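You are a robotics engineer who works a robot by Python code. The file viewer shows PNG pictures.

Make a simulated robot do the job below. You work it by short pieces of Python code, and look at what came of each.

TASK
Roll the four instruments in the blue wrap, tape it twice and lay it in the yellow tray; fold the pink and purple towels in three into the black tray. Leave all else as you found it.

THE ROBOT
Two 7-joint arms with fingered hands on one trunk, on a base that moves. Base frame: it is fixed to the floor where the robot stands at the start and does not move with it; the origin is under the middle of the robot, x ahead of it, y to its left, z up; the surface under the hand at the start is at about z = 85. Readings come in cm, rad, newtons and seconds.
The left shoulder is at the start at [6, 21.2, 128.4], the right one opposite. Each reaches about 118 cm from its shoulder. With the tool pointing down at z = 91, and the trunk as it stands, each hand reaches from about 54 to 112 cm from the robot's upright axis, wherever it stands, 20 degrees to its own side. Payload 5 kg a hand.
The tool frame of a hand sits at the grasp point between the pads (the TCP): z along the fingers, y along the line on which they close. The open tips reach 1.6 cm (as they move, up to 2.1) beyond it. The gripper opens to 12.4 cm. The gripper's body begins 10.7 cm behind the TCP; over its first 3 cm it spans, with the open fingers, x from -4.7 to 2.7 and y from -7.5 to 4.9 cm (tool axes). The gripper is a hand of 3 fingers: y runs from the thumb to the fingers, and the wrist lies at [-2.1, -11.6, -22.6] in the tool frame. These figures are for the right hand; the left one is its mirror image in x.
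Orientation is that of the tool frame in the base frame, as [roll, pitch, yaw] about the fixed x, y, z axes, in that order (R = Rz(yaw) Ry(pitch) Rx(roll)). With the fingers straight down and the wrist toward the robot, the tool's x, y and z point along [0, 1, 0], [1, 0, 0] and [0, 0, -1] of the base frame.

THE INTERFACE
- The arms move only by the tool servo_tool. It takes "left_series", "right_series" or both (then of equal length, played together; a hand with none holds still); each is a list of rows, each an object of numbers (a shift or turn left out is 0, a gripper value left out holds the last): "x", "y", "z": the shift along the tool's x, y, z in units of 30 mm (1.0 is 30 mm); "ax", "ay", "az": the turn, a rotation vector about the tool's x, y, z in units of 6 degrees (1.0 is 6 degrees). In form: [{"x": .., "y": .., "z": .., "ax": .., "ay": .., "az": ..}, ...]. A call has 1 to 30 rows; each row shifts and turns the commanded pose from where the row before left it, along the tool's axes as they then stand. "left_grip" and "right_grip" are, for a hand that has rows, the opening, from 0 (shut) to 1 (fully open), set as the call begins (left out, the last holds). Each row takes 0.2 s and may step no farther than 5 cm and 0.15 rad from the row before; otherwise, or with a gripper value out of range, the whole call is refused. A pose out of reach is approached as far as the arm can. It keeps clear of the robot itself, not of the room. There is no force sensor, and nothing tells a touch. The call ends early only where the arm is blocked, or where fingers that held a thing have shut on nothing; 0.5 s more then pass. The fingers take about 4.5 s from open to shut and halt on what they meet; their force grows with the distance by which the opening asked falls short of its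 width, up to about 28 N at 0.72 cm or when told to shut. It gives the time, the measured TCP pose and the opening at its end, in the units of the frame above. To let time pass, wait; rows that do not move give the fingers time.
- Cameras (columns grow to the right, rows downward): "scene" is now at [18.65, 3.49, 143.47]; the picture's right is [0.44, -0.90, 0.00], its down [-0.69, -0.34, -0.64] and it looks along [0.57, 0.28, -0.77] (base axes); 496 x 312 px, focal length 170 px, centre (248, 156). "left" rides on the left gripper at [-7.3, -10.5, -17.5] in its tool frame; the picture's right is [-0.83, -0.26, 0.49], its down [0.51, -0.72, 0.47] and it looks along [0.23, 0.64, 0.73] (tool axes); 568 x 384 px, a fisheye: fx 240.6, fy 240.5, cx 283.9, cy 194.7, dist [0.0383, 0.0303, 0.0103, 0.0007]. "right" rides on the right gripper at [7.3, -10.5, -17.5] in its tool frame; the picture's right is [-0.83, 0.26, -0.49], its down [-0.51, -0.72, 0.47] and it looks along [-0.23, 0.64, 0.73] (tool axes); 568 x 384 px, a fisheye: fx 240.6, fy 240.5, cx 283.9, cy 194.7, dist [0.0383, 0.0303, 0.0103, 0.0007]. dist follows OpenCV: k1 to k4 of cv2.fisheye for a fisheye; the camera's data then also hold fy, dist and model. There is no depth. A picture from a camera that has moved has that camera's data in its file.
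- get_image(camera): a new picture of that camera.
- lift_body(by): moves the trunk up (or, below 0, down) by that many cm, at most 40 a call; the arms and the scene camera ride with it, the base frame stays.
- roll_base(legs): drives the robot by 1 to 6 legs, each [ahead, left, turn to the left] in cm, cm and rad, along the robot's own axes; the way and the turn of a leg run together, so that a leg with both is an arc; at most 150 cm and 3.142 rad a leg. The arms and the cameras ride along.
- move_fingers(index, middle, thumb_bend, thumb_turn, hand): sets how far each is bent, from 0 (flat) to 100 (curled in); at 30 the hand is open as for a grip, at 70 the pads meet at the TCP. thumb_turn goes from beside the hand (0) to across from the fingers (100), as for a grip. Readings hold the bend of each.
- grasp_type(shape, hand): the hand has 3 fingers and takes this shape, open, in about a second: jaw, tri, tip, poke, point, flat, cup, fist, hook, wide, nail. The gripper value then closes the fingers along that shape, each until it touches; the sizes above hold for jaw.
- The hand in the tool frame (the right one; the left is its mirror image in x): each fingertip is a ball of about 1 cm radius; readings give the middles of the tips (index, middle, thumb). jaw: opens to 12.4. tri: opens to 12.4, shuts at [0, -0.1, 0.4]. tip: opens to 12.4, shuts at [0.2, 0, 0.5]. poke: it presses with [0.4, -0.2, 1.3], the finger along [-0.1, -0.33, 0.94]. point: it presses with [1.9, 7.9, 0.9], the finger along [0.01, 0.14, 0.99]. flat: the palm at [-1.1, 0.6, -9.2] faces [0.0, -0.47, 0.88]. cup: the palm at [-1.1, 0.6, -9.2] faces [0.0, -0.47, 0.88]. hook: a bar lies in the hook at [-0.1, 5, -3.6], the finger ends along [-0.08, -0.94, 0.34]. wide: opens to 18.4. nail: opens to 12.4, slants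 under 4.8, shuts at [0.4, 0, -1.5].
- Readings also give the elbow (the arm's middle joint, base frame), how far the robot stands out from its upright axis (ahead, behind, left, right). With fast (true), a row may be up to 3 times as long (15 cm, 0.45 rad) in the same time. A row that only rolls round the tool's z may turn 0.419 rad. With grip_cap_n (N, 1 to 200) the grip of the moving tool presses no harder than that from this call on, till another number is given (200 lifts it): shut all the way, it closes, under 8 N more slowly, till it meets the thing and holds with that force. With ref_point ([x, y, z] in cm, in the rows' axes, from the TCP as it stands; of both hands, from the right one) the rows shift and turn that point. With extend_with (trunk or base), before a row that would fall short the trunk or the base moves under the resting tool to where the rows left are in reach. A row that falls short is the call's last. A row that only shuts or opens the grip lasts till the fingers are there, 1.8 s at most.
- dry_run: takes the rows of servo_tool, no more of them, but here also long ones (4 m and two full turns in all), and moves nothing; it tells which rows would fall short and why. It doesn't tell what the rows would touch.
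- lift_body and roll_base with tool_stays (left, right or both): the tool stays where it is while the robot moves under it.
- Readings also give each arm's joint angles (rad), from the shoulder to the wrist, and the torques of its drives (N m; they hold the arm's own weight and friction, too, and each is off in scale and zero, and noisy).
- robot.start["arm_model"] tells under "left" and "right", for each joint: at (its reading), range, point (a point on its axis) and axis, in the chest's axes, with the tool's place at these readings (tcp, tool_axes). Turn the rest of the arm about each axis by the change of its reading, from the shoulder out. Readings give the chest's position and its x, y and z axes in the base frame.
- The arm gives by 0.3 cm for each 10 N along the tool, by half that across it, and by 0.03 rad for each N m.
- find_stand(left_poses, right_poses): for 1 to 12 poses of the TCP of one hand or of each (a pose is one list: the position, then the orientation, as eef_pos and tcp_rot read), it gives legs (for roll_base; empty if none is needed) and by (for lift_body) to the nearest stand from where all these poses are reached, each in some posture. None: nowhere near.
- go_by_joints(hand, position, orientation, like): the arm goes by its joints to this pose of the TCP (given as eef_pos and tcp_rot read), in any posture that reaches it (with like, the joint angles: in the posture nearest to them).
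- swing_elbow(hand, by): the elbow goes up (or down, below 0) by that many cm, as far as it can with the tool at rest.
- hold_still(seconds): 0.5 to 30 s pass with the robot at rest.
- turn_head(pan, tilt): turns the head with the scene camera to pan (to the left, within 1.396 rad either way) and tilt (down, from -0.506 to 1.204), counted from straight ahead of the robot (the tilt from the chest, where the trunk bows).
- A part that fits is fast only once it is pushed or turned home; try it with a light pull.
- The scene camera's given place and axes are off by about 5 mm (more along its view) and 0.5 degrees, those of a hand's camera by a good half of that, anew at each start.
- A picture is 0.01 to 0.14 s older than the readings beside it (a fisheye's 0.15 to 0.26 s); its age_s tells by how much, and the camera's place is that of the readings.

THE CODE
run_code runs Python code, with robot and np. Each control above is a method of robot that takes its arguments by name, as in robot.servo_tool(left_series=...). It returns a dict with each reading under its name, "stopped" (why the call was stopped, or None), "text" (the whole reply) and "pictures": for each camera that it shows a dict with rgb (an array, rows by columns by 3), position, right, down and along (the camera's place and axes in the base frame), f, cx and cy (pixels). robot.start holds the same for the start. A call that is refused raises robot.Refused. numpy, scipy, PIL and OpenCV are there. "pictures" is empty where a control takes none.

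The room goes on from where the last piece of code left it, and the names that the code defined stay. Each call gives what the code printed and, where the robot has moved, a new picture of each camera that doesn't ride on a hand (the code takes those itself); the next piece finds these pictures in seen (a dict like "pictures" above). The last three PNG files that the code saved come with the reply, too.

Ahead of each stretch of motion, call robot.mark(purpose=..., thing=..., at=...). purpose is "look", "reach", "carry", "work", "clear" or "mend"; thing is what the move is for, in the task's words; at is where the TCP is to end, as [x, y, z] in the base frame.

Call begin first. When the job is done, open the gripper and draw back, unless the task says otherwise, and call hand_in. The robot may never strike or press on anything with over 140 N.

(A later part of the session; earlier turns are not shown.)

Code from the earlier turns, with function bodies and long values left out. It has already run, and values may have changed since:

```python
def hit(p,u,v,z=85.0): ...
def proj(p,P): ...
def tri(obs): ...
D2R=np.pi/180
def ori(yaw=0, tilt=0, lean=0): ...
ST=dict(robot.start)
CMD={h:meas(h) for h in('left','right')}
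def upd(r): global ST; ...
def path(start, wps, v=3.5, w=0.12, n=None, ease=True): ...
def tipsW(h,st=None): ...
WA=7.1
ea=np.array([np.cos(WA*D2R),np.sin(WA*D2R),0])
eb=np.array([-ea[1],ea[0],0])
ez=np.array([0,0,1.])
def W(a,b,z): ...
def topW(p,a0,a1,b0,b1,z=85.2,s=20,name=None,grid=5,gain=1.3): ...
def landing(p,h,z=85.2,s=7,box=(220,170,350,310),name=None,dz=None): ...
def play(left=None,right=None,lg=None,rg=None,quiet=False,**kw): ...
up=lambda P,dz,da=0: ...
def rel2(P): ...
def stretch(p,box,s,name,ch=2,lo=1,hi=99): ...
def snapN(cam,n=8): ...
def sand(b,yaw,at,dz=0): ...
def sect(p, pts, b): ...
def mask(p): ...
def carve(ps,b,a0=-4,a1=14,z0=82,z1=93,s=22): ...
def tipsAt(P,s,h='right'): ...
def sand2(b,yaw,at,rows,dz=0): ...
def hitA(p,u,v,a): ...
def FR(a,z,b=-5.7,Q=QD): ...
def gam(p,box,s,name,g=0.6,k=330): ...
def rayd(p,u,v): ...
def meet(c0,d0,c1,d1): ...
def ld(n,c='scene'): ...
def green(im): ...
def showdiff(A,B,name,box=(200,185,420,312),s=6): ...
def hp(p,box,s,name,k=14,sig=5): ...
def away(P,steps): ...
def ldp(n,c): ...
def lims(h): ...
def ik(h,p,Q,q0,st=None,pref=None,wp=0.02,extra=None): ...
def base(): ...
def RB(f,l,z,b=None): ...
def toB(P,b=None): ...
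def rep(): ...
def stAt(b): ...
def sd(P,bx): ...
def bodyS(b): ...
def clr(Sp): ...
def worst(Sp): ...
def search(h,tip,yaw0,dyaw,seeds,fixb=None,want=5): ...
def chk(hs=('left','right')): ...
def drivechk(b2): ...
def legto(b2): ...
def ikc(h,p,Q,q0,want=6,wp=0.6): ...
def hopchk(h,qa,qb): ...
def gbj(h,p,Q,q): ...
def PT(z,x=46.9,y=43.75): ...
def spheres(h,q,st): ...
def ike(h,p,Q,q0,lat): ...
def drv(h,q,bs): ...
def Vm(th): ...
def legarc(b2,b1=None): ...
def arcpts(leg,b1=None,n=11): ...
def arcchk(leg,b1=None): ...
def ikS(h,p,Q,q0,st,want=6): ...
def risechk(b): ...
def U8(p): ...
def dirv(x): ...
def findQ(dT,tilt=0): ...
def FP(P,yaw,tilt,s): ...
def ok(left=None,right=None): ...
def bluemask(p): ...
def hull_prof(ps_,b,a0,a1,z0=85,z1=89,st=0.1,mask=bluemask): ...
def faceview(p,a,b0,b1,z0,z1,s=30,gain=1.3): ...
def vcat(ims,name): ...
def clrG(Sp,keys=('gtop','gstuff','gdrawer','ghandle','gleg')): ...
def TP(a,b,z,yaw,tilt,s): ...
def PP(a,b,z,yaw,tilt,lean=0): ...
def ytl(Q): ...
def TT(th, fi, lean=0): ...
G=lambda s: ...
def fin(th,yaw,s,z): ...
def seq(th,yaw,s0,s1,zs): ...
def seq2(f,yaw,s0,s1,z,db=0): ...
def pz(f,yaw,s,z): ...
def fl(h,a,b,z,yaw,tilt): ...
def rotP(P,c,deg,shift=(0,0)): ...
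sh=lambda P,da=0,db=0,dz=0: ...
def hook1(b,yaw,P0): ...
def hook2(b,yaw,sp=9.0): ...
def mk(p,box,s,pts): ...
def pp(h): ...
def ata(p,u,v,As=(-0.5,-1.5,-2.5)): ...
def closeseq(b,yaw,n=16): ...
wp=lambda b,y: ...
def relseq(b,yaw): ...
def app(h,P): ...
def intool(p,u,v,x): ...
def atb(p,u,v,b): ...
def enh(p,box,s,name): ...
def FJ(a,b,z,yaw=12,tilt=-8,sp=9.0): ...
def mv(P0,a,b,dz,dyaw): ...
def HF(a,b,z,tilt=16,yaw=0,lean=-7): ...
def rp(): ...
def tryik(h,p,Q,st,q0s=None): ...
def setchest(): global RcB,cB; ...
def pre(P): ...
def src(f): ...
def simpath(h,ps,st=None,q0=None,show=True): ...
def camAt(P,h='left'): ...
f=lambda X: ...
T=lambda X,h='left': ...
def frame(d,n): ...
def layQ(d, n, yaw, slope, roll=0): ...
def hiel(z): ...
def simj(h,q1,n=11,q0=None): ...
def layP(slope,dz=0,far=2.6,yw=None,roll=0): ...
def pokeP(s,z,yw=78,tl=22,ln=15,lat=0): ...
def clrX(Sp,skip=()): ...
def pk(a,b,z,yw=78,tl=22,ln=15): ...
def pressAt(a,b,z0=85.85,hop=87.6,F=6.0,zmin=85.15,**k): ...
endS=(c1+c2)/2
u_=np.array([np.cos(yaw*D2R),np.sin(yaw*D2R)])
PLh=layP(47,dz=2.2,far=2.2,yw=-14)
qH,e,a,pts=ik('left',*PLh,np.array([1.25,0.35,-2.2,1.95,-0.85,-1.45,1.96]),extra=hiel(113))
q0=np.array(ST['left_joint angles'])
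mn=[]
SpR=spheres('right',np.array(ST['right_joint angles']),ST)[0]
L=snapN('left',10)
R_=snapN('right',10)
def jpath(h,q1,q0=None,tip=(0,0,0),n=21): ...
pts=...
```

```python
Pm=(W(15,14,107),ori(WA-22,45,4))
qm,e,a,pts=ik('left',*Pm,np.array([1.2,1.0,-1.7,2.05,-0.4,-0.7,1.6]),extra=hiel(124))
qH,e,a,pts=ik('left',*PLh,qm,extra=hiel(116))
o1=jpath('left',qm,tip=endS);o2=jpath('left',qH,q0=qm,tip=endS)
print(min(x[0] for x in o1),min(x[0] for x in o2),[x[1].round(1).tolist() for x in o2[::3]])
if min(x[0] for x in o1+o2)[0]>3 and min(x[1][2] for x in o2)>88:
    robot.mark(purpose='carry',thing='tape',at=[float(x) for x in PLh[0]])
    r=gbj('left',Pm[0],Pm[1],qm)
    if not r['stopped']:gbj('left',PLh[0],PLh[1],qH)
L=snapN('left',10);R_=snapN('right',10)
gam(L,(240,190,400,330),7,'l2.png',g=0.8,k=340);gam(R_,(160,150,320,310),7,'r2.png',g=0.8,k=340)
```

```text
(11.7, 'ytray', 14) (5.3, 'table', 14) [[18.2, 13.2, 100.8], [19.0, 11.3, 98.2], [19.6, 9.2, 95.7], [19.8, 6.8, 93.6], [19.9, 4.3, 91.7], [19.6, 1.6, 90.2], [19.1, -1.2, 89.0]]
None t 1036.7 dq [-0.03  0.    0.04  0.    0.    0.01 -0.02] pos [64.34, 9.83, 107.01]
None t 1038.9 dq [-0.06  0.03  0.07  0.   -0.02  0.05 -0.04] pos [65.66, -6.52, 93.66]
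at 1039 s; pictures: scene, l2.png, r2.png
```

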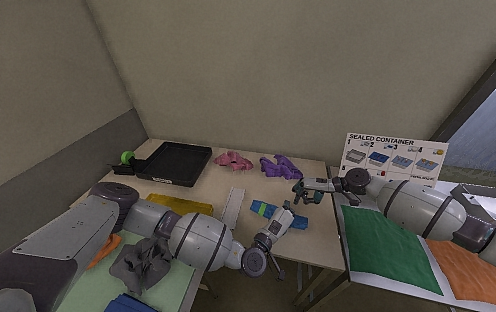

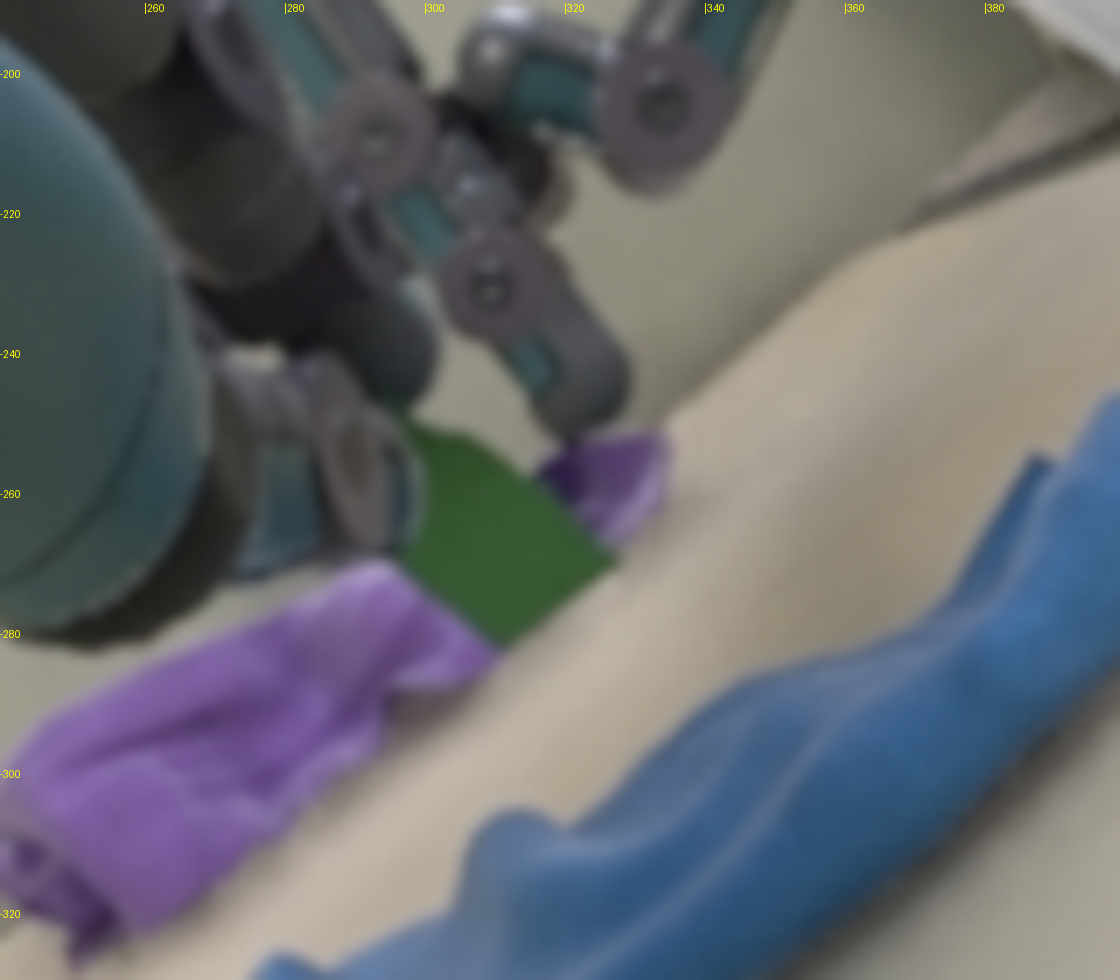

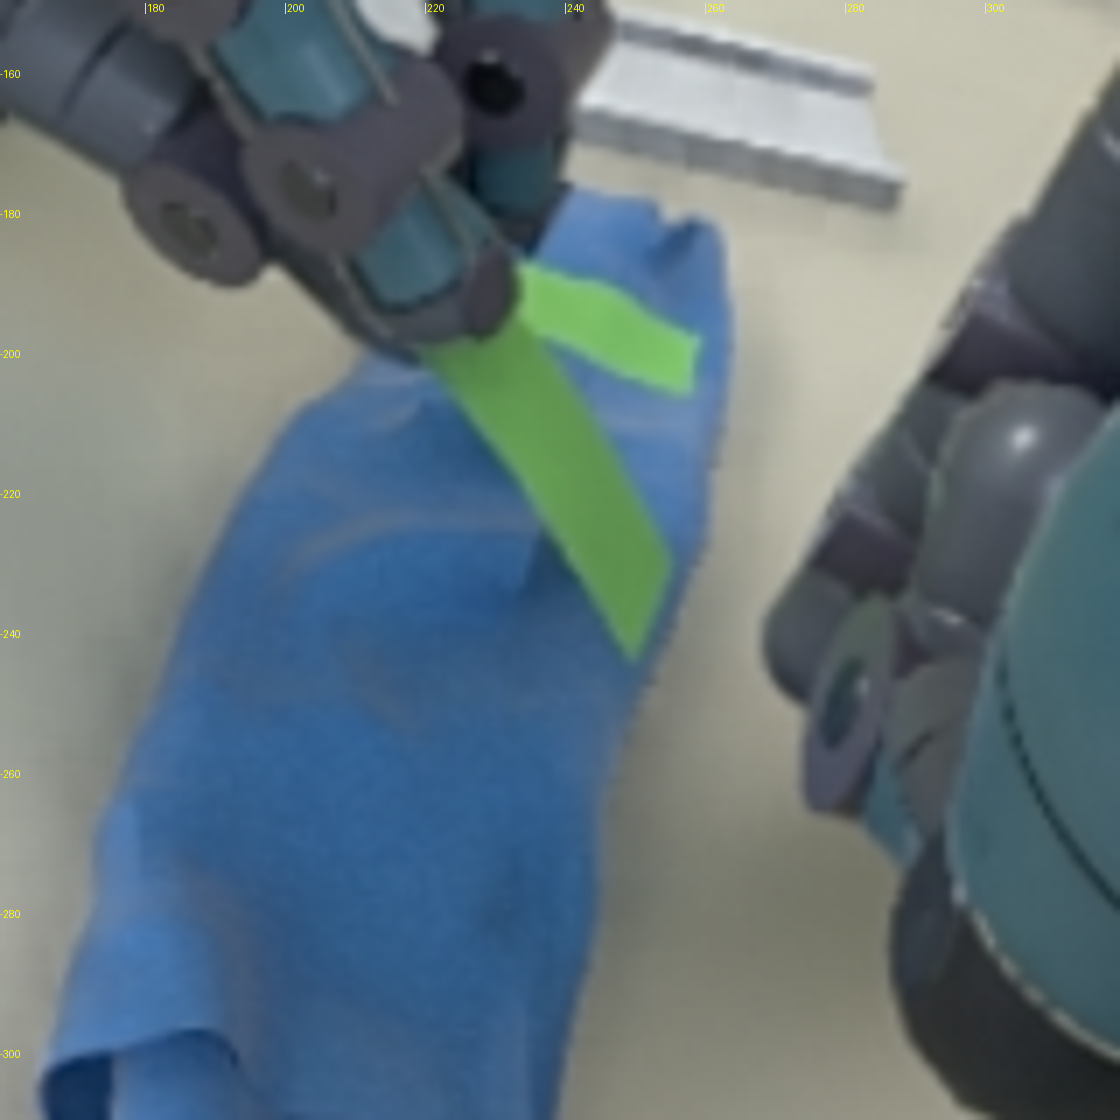

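```python
print('tip check',proj(L,tipsW('right')[0]))
for nm,o in dict(c1=[(L,327.5,269.5),(R_,249.7,244.3)],c2=[(L,311,282),(R_,255.3,229.5)],ridge2=[(L,313,305),(R_,237,225)],rcorner=[(L,387,254.5),(R_,234.5,313)],rtip=[(L,322,244),(R_,279,241)]).items():
    X,r=tri(o);print(nm,f(X),r)
for z in(85.7,86.1,86.5):print(z,[f(hit(R_,u,v,z)).tolist() for u,v in[(254.5,240),(250,251),(246,262),(244.5,272)]])
print('seam',[f(hit(R_,u,v,86.9)).tolist() for u,v in[(234,236),(234,248),(233,260),(232,272)]])
```

```text
tip check [318.02152124 240.66946921]
c1 [17.89 -4.44 88.7 ] [0.24 0.24]
c2 [18.54 -2.25 88.79] [0.33 0.33]
ridge2 [16.71 -0.71 87.37] [0.59 0.59]
rcorner [ 16.98 -10.34  85.55] [0.1 0.1]
rtip [19.99 -6.04 91.06] [0.33 0.33]
85.7 [[19.46, -0.07, 85.7], [18.82, -2.06, 85.7], [18.3, -3.85, 85.7], [18.09, -5.29, 85.7]]
86.1 [[19.33, -0.5, 86.1], [18.71, -2.46, 86.1], [18.19, -4.21, 86.1], [17.99, -5.62, 86.1]]
86.5 [[19.21, -0.94, 86.5], [18.6, -2.85, 86.5], [18.09, -4.57, 86.5], [17.9, -5.95, 86.5]]
seam [[16.68, -1.26, 86.9], [16.71, -3.16, 86.9], [16.63, -4.9, 86.9], [16.55, -6.49, 86.9]]
at 1039 s; pictures: none, as the robot has not moved
```

```python
P0=CMD['left'];bk=-(u_[0]*ea+u_[1]*eb);o=P0[0]+0.7*ea+1.0*eb
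pl=path(P0,[(o-1.2*ez,P0[1]),(o-2.7*ez,P0[1]),(o-4.1*ez+0.9*bk,P0[1])],n=8)
pr=path(CMD['right'],[pk(19.0,-3.2,89.0)],n=8)
if ok(pl,pr):
    robot.mark(purpose='work',thing='tape',at=[float(x) for x in pl[-1][0]])
    play(pl,pr,quiet=True)
L=snapN('left',10);R_=snapN('right',10)
gam(L,(240,190,400,330),7,'l2.png',g=0.8,k=340);gam(R_,(190,170,330,310),8,'r2.png',g=0.8,k=340)
```

```text
at 1041 s; pictures: scene, l2.png, r2.png
```

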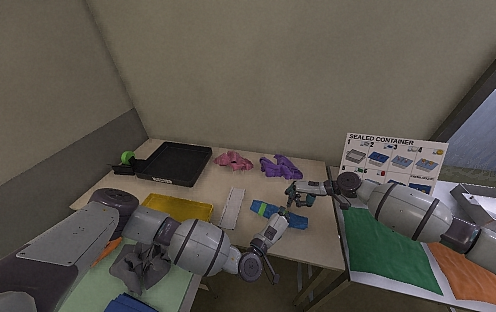

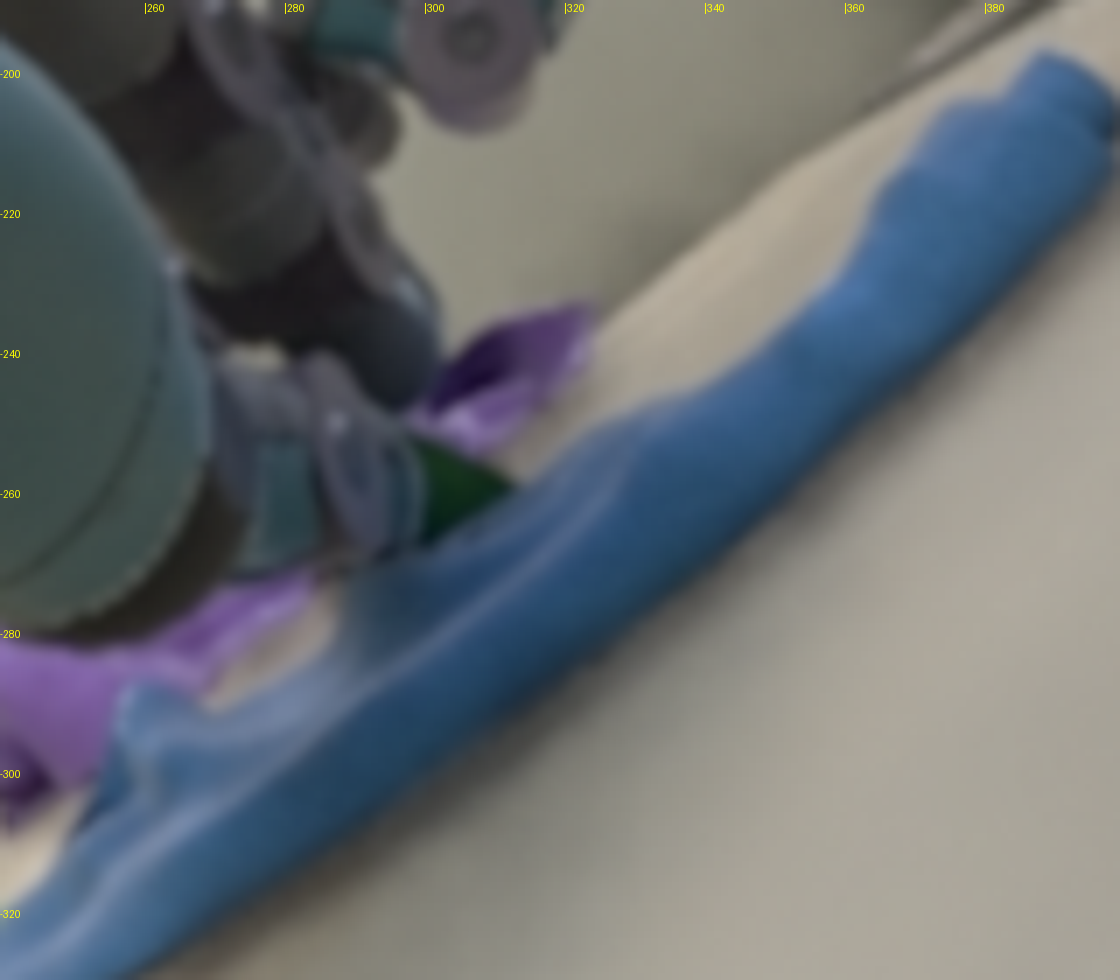

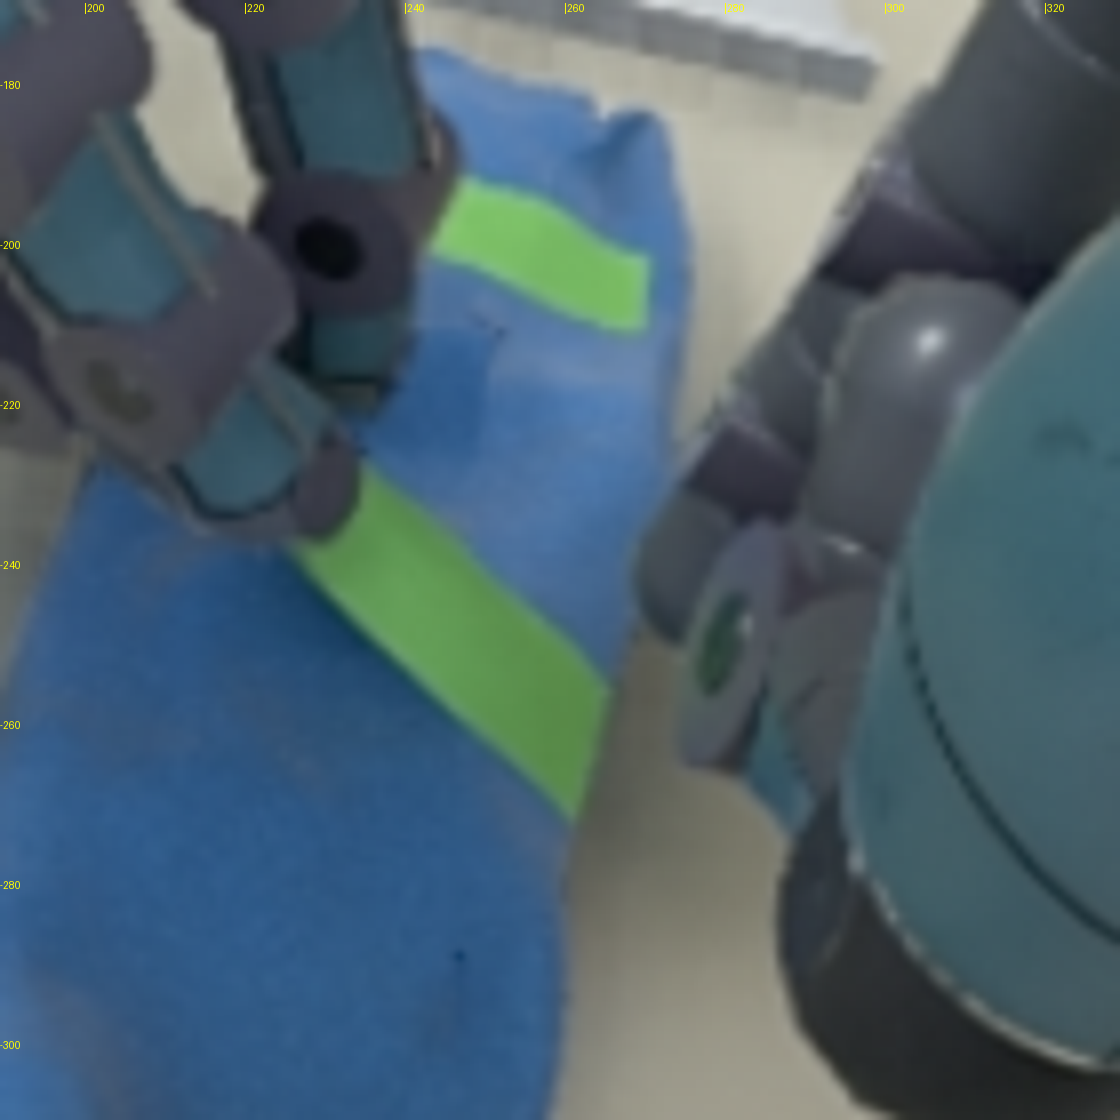

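```python
e1,e2=hit(R_,261,272,85.8),hit(R_,265.3,255.5,85.8);print(f(e1),f(e2))
e=f((e1+e2)/2)[:2];tgt=e-0.65*u_;print(tgt)
sFree=dict(ST);s0=dict(ST)
pressAt(tgt[0],tgt[1],z0=85.75,hop=87.6)
L=snapN('left',10);R_=snapN('right',10)
gam(R_,(190,160,330,300),8,'r2.png',g=0.8,k=340)
```

```text
[18.34 -3.56 85.8 ] [19.   -1.19 85.8 ]
[18.03420406 -2.2348574 ]
(np.float64(18.034204059523027), np.float64(-2.2348574009684565)) z 85.75 F0 14.8 F [-1.3  0.4 14.8] ball [18.2  -2.29 87.07]
at 1048 s; pictures: scene, r2.png
```

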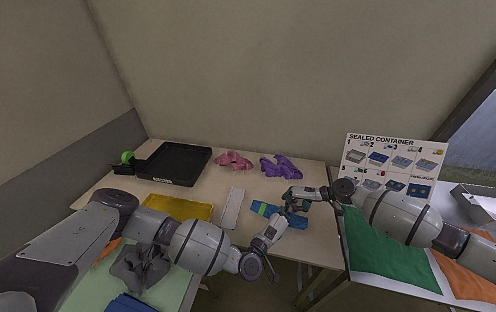

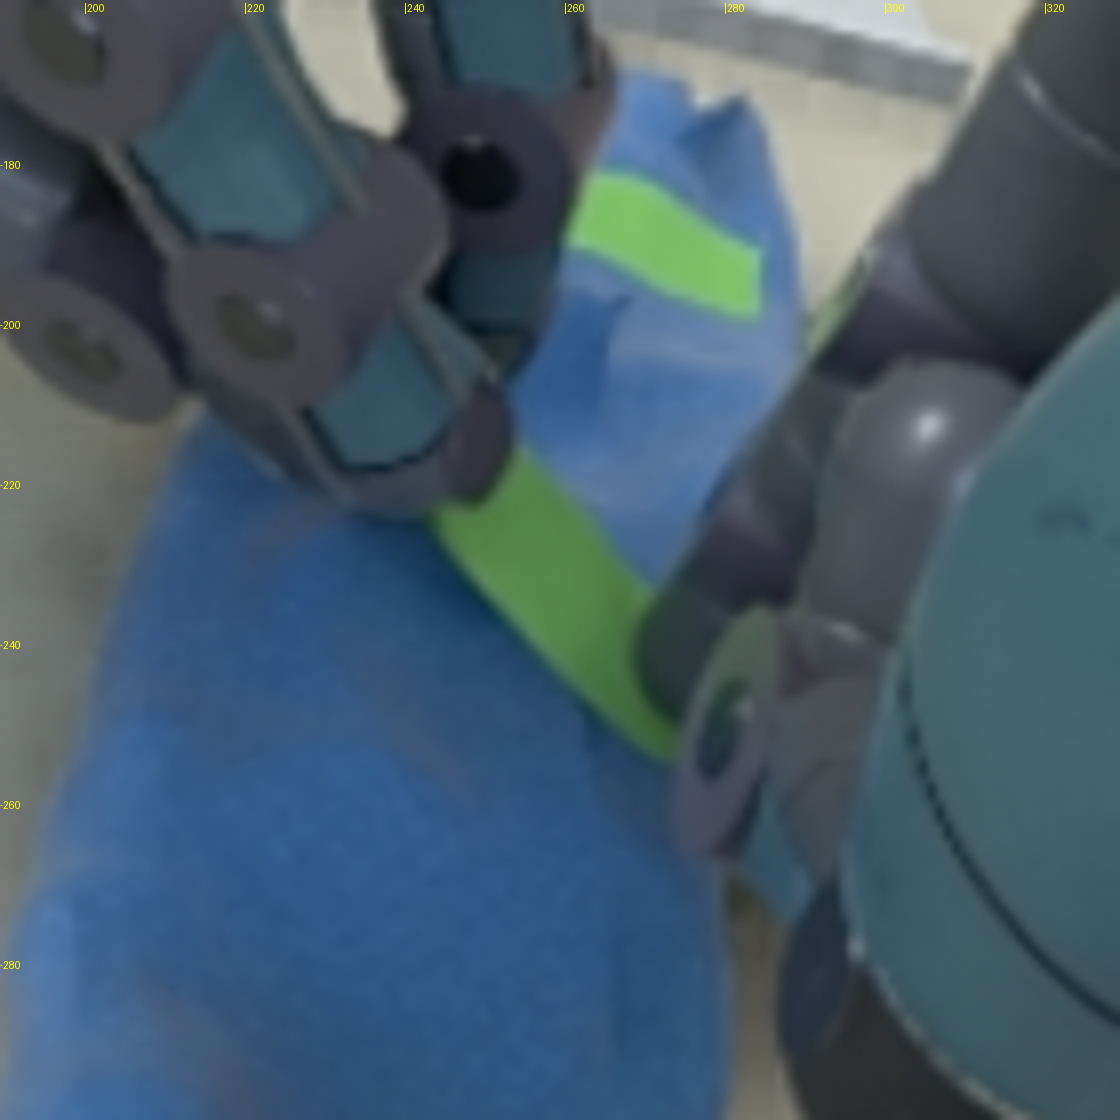

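```python
robot.mark(purpose='clear',thing='tape',at=[float(x) for x in W(12,17,97)])
upd(robot.move_fingers(index=57,middle=57,hand='left'))
print(ST['left_fingertips'],ST['left_bend'])
P0=CMD['left']
PLb=(W(12,16,97),ori(WA-16,32,2))
pl=path(P0,[(P0[0]+2.4*bk+0.8*ez,P0[1]),(P0[0]+4*bk+4*ez+2.5*eb,ori(WA-20,52,8)),PLb],v=3)
simpath('left',pl)
pr=[pk(tgt[0],tgt[1],86.0)]*4+path(pk(tgt[0],tgt[1],86.0),[pk(tgt[0],tgt[1],88.3)],n=3,ease=False)
if ok(pl,pr):play(pl,pr,quiet=True)
chk(('left',))
L=snapN('left',10);R_=snapN('right',10)
gam(L,(330,130,520,290),6,'l2.png',g=0.8,k=340);gam(R_,(190,170,330,310),8,'r2.png',g=0.8,k=340)
```

```text
[[-0.82, 1.92, 0.94], [1.58, 1.27, 0.63], [-0.08, 0.13, 0.12]] [58.0, 68.0, 70.0, 100.0]
left max e 0.0 max a 0.0 min clr (8.7, 'gstuff', 7) end q [ 1.4   0.84 -2.04  2.32 -0.39 -1.08  1.73] elbow [26.0, 55.0, 127.0]
left clear (8.6, 'top', 12) elbow [ 25.  55. 126.] q [1.393, 0.852, -2.032, 2.318, -0.398, -1.066, 1.724]
at 1053 s; pictures: scene, l2.png, r2.png
```

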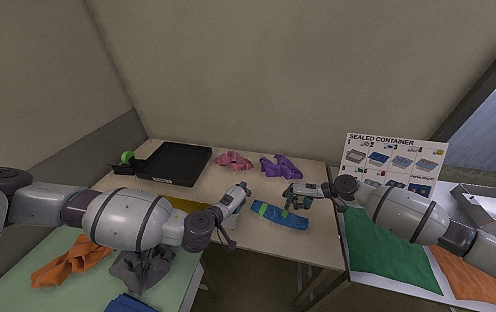

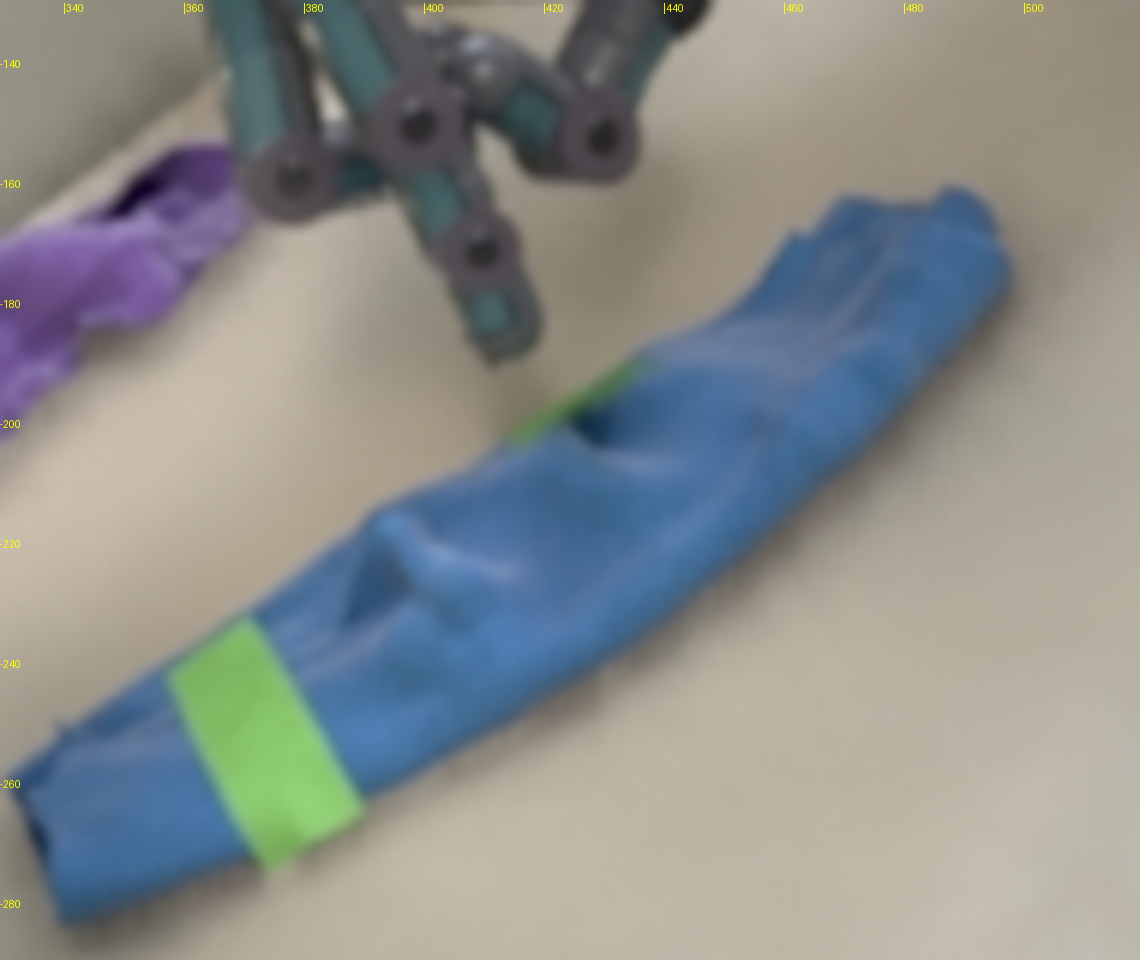

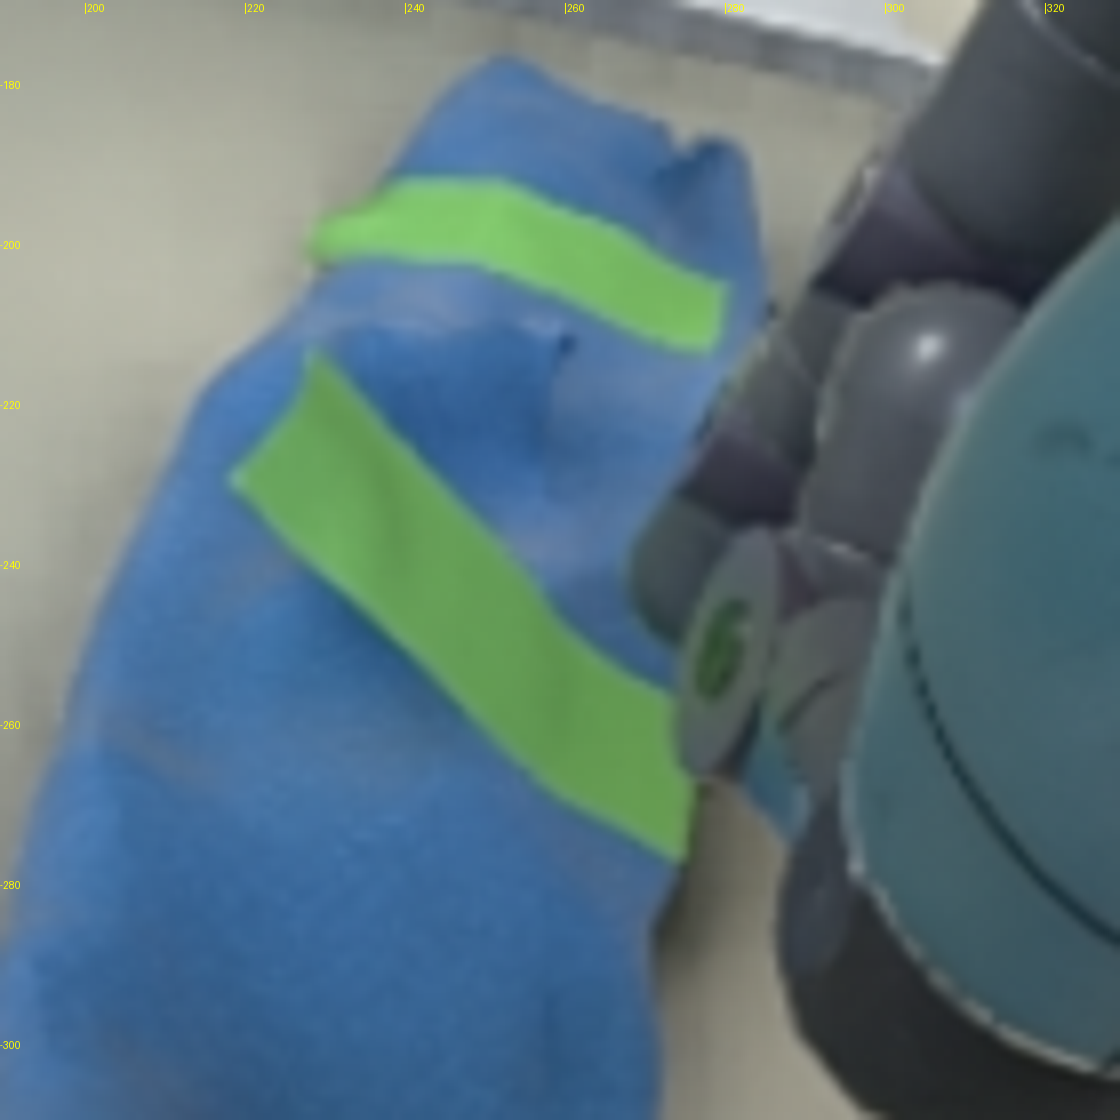

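```python
n1=tri([(L,437,187.5),(R_,218.3,229.3)]);n2=tri([(L,413,203),(R_,228.7,212.5)]);print(f(n1[0]),n1[1],f(n2[0]),n2[1])
e1=hit(R_,274.5,277,85.9);print(f(e1),f(hit(R_,259,268.5,86.2)),f(hit(R_,260,247,86.6)))
nc=f((n1[0]+n2[0])/2)[:2];ec=np.array([18.7,-2.4]);d=(nc-ec)/np.linalg.norm(nc-ec);print(d)
sFree=dict(ST)
robot.mark(purpose='work',thing='tape',at=[float(x) for x in pk(*(ec+6.3*d),85.8)[0]])
if abs(np.degrees(np.arctan2(-d[1],-d[0]))+14)<14:
    pressAt(*(ec+1.8*d),z0=86.0,hop=88.2)
    pressAt(*(ec+3.3*d),z0=86.05,hop=88.3)
L=snapN('left',10);R_=snapN('right',10)
gam(L,(330,130,520,290),6,'l2.png',g=0.8,k=340);gam(R_,(190,170,330,310),8,'r2.png',g=0.8,k=340)
```

```text
[12.77 -1.6  89.31] [0.37 0.37] [13.75  1.59 89.12] [0.57 0.57]
[18.45 -3.66 85.9 ] [16.89 -3.07 86.2 ] [17.06 -0.54 86.6 ]
[-0.91553824  0.40223095]
(np.float64(17.052031176096392), np.float64(-1.6759842850864657)) z 86.0 F0 6.7 F [-0.5 -0.6  6.7] ball [17.11 -1.75 87.14]
(np.float64(15.678723822843383), np.float64(-1.0726378559918541)) z 86.05 F0 5.0 F [-0.2 -0.3  5. ] ball [15.84 -1.15 87.12]
at 1057 s; pictures: scene, l2.png, r2.png
```

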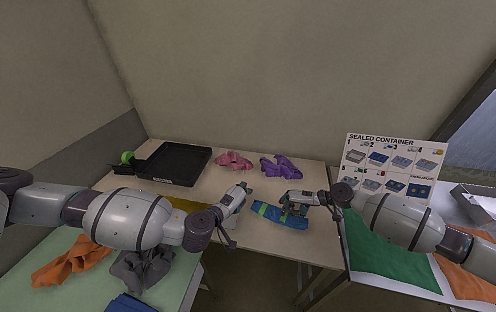

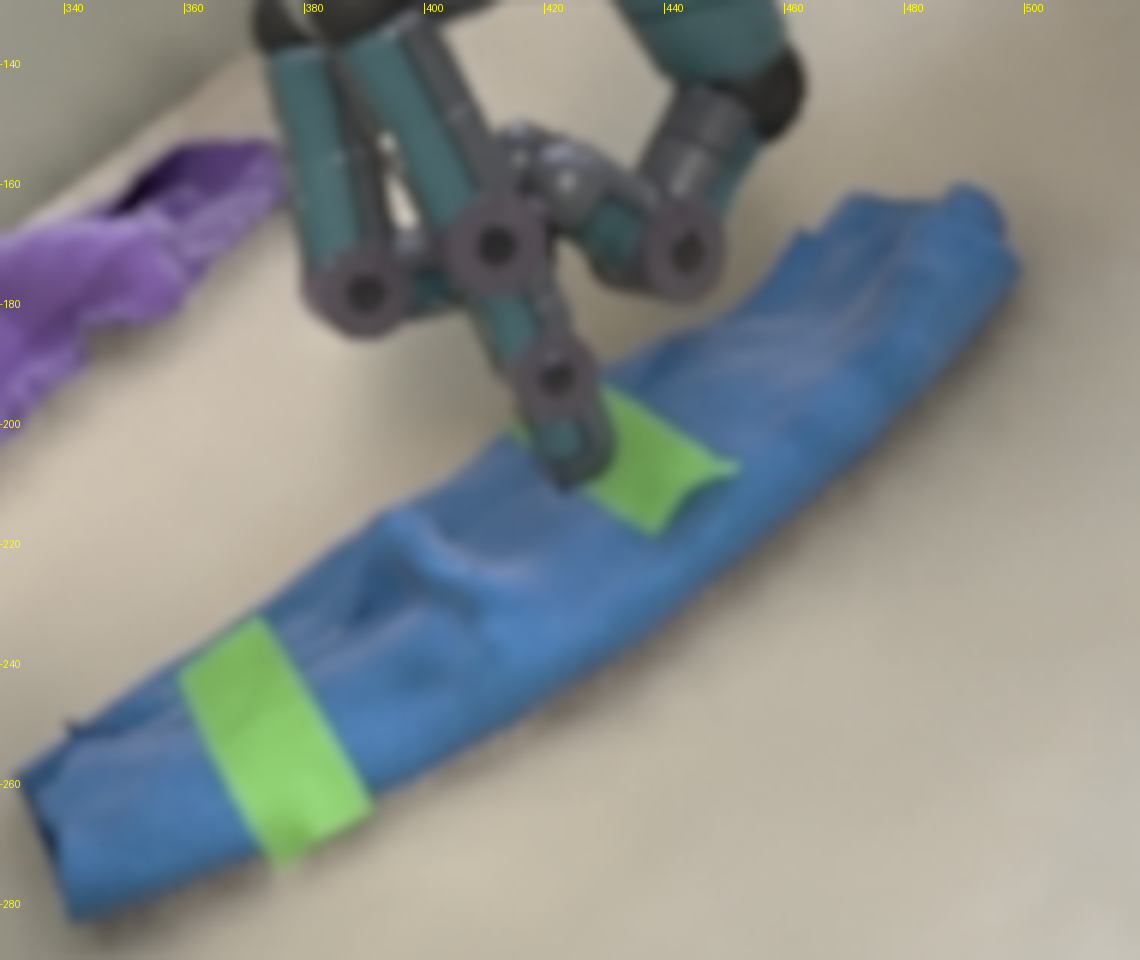

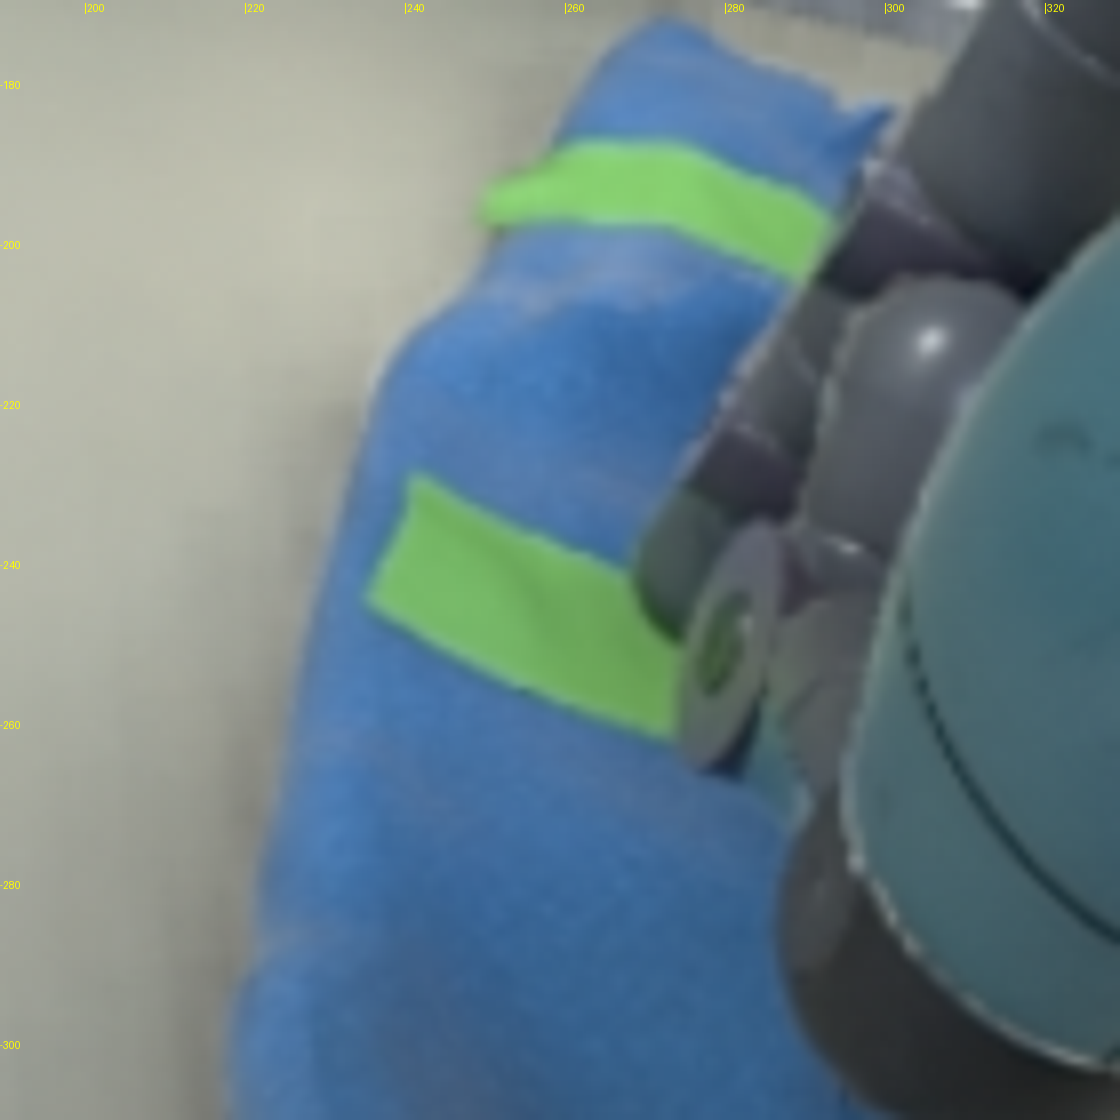

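```python
n1=tri([(L,452.5,207),(R_,235,244.5)]);n2=tri([(L,438,218.5),(R_,241,228.5)]);print(f(n1[0]),n1[1],f(n2[0]),n2[1])
nc=f((hit(R_,235,244.5,n1[0][2])+hit(R_,241,228.5,n2[0][2]))/2)[:2];mid=f(hit(R_,272,251,86.2))[:2];print(nc,mid)
d2=(nc-mid)/np.linalg.norm(nc-mid)
pressAt(*(nc-2.0*d2),z0=85.85,hop=87.6)
pressAt(*(nc-0.7*d2),z0=85.6,hop=87.6)
PRb=(W(22,-14,96),ori(WA+55,12,3))
pr=path(CMD['right'],[up(CMD['right'],2.5),(W(18,-8,93),ori(WA+70,18,10)),PRb],v=3)
if ok(None,pr):
    robot.mark(purpose='clear',thing='tape',at=[float(x) for x in PRb[0]])
    play(None,pr,quiet=True)
L=snapN('left',10);R_=snapN('right',12)
gam(L,(320,140,520,300),6,'l2.png',g=0.8,k=340);gam(R_,(110,120,300,320),6,'r2.png',g=0.9,k=340)
vcat([topW(U8(R_),6,24,-14,18,86.3,34,None,2,1.3),topW(U8(L),6,24,-14,18,86.3,34,None,2,1.5)],'a.png')
```

```text
[11.73 -1.72 86.68] [0.05 0.05] [12.24  0.54 86.63] [0.01 0.01]
[11.96 -0.62] [15.2  -1.41]
(np.float64(13.903074345558995), np.float64(-1.0937743003060512)) z 85.71 F0 3.0 F [-1.   0.1  6. ] ball [14.12 -1.21 86.82]
(np.float64(12.64007602094565), np.float64(-0.7858210051071179)) z 85.46 F0 2.9 F [-0.3 -4.1  4.1] ball [12.82 -0.93 86.34]
at 1064 s; pictures: scene, l2.png, r2.png, a.png
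```

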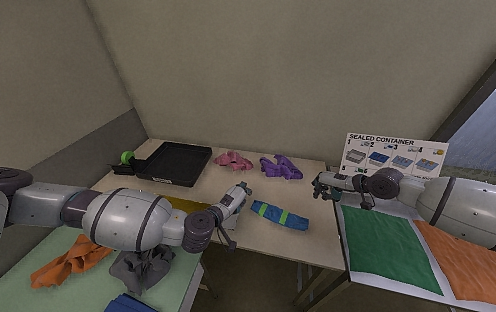

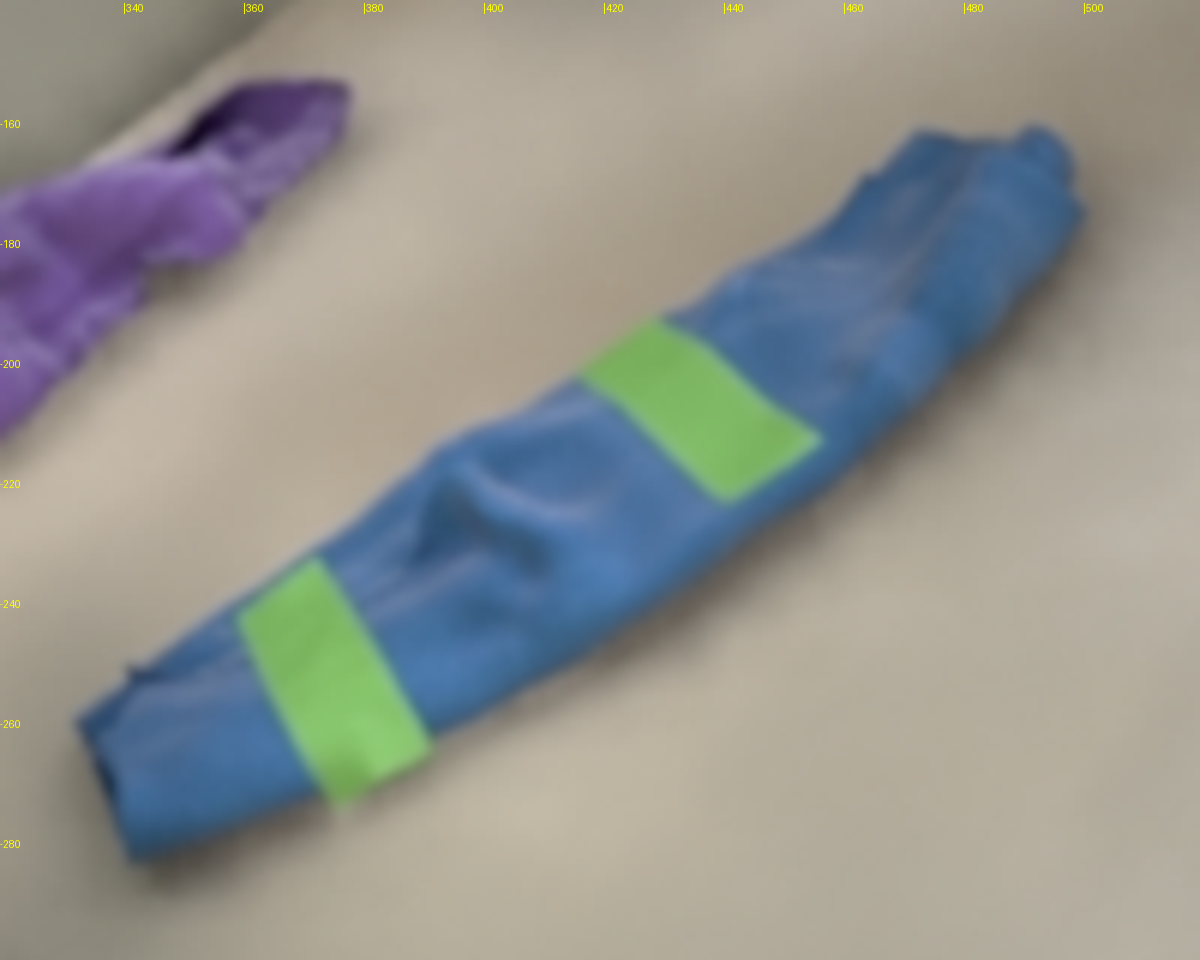

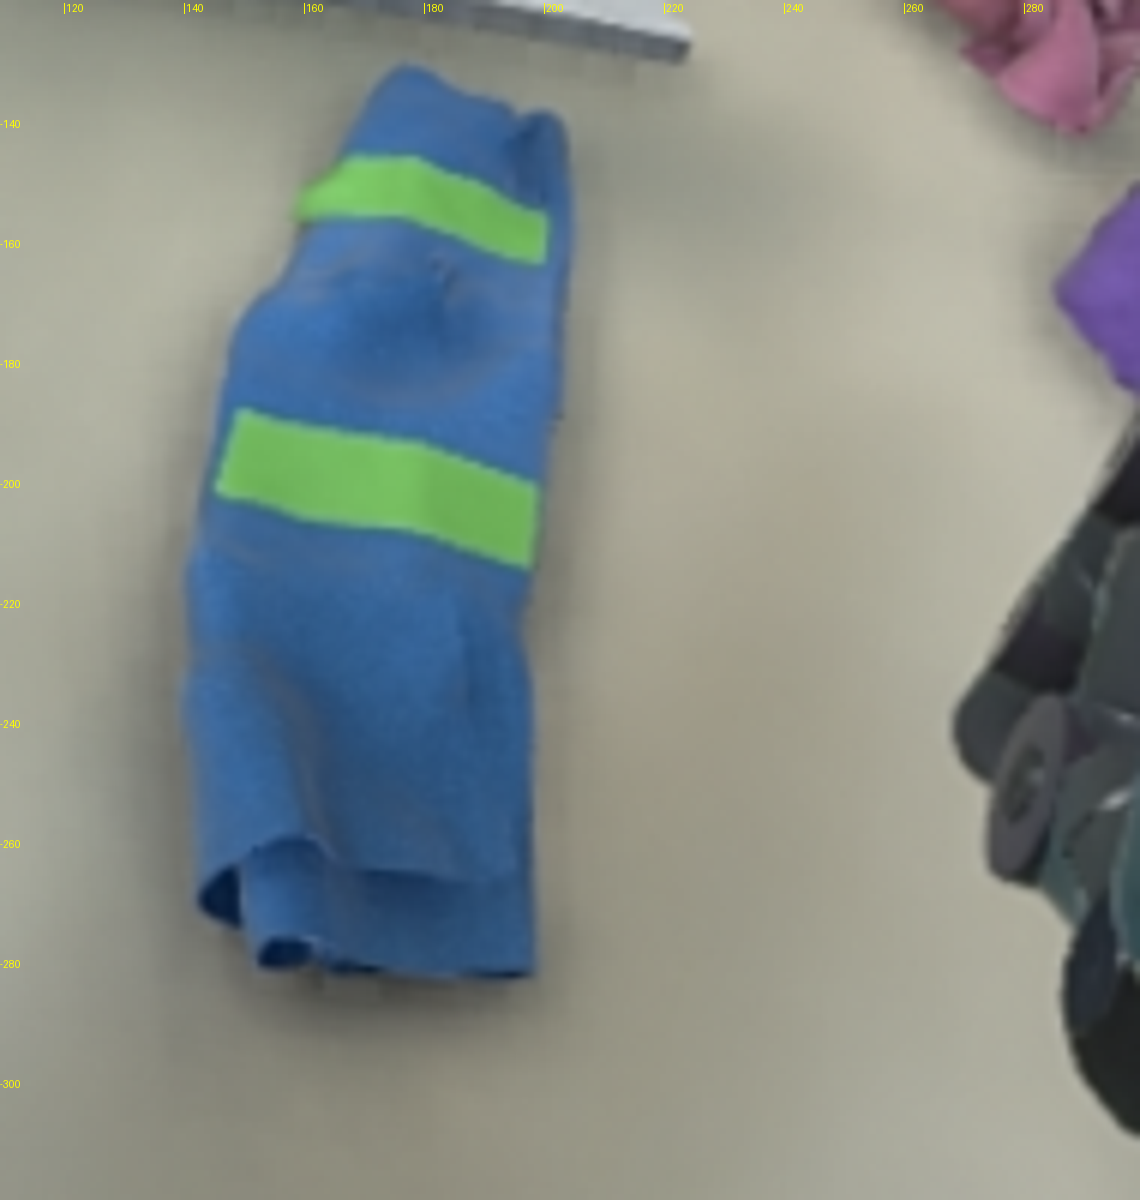

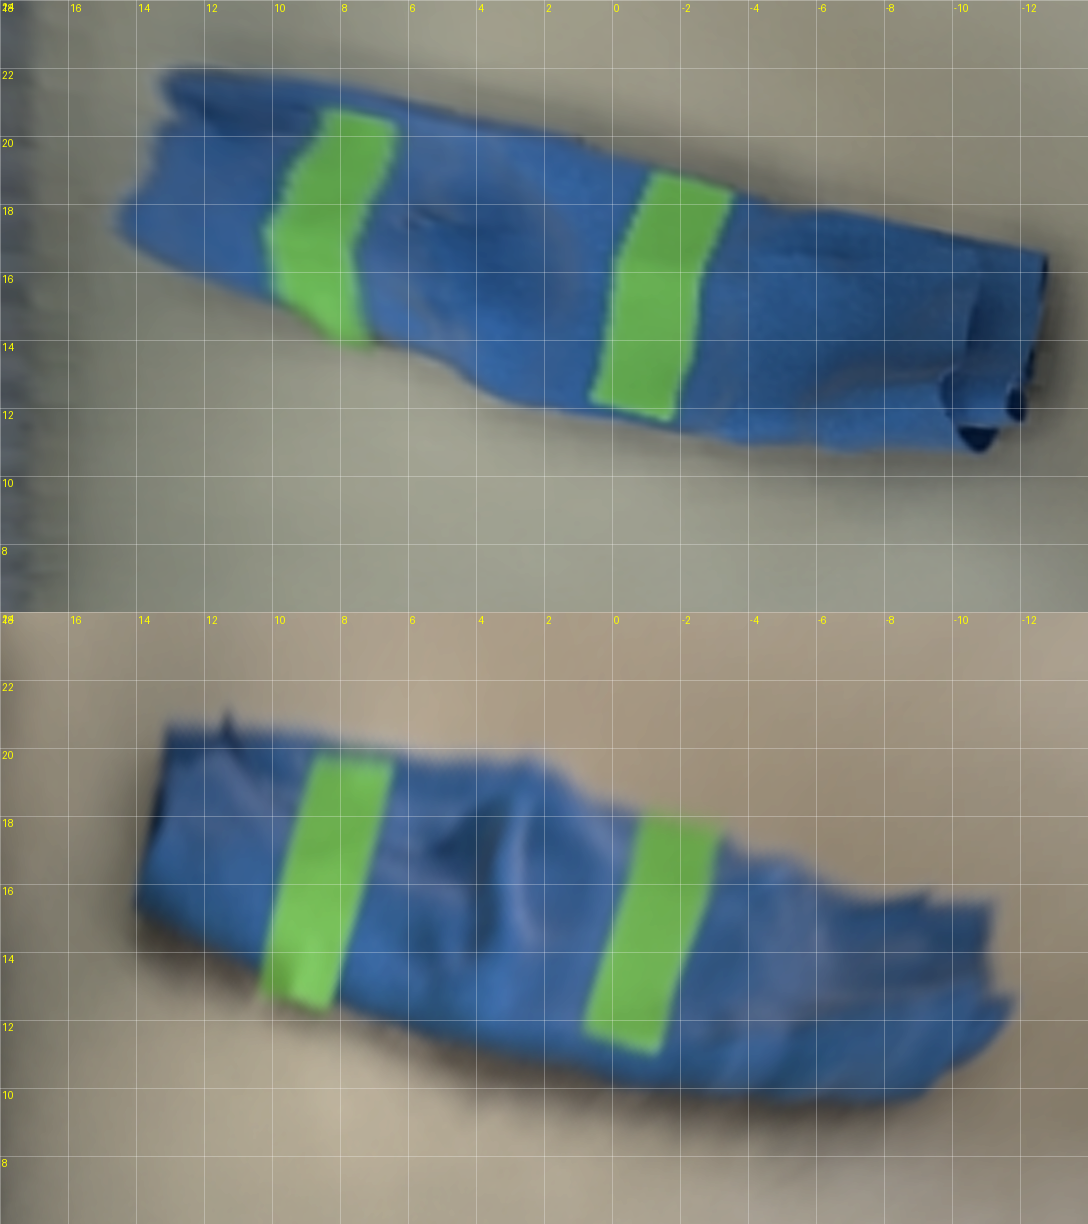

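```python
yw=-14;n_=np.array([np.cos(yw*D2R),np.sin(yw*D2R)]);C=np.array([15.9,2.9]);sp=11.0
def across(C,yw,sp,z):
    n_=np.array([np.cos(yw*D2R),np.sin(yw*D2R)]);a=C-n_*sp/2;b=C+n_*sp/2
    return TT((a[0],a[1],z),(b[0],b[1],z))
Pg=across(C,yw,sp,85.88);print(f(Pg[0]),ytl(Pg[1]),tipsAt(Pg,sp,'left'))
pl=path(CMD['left'],[(W(15,7,95),ori(WA-15,14)),up(Pg,3.2)],n=14)
simpath('left',pl)
if ok(pl+[Pg],None):
    robot.mark(purpose='reach',thing='blue wrap',at=[float(x) for x in Pg[0]])
    play(pl,None,lg=G(sp),grip_cap_n=60)
print([f(t) for t in tipsW('left')])
L=snapN('left',10);R_=snapN('right',10)
landing(U8(L),'left',85.3,4,(200,130,500,384),'l2.png');gam(R_,(90,60,290,300),5,'r2.png',g=0.9,k=340)
```

```text
[15.9   2.9  86.33] (np.float64(-14.0), np.float64(0.5), np.float64(0.0)) [[20.93  0.82 85.9 ]
 [21.62  3.12 85.88]
 [10.47  4.25 85.91]]
left max e 0.0 max a 0.0 min clr (19.9, 'gstuff', 11) end q [ 1.5   0.4  -1.97  2.    0.5  -1.11  1.53] elbow [43.0, 42.0, 128.0]
left t 1067.7 pos [66.73 -1.   89.59] err [0.06 0.02 0.06] rot err [ 0.2  0.  -0.1] w 8.94 tips [[-0.87, 5.47, 0.48], [1.61, 5.34, 0.5], [-0.04, -5.61, 0.39]] 
   q [1.51, 0.396, -1.976, 1.997, 0.501, -1.1, 1.534] tau [36.02, -0.08, 17.95, 3.94, -1.14, 0.26, 0.2] elbow [43.32, 41.78, 128.39] bend [42.0, 41.0, 41.0, 99.0]
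[array([21.05,  0.74, 89.15]), array([21.53,  3.17, 89.14]), array([10.51,  4.25, 89.15])]
at 1068 s; pictures: scene, tmp.png, l2.png, r2.png
```

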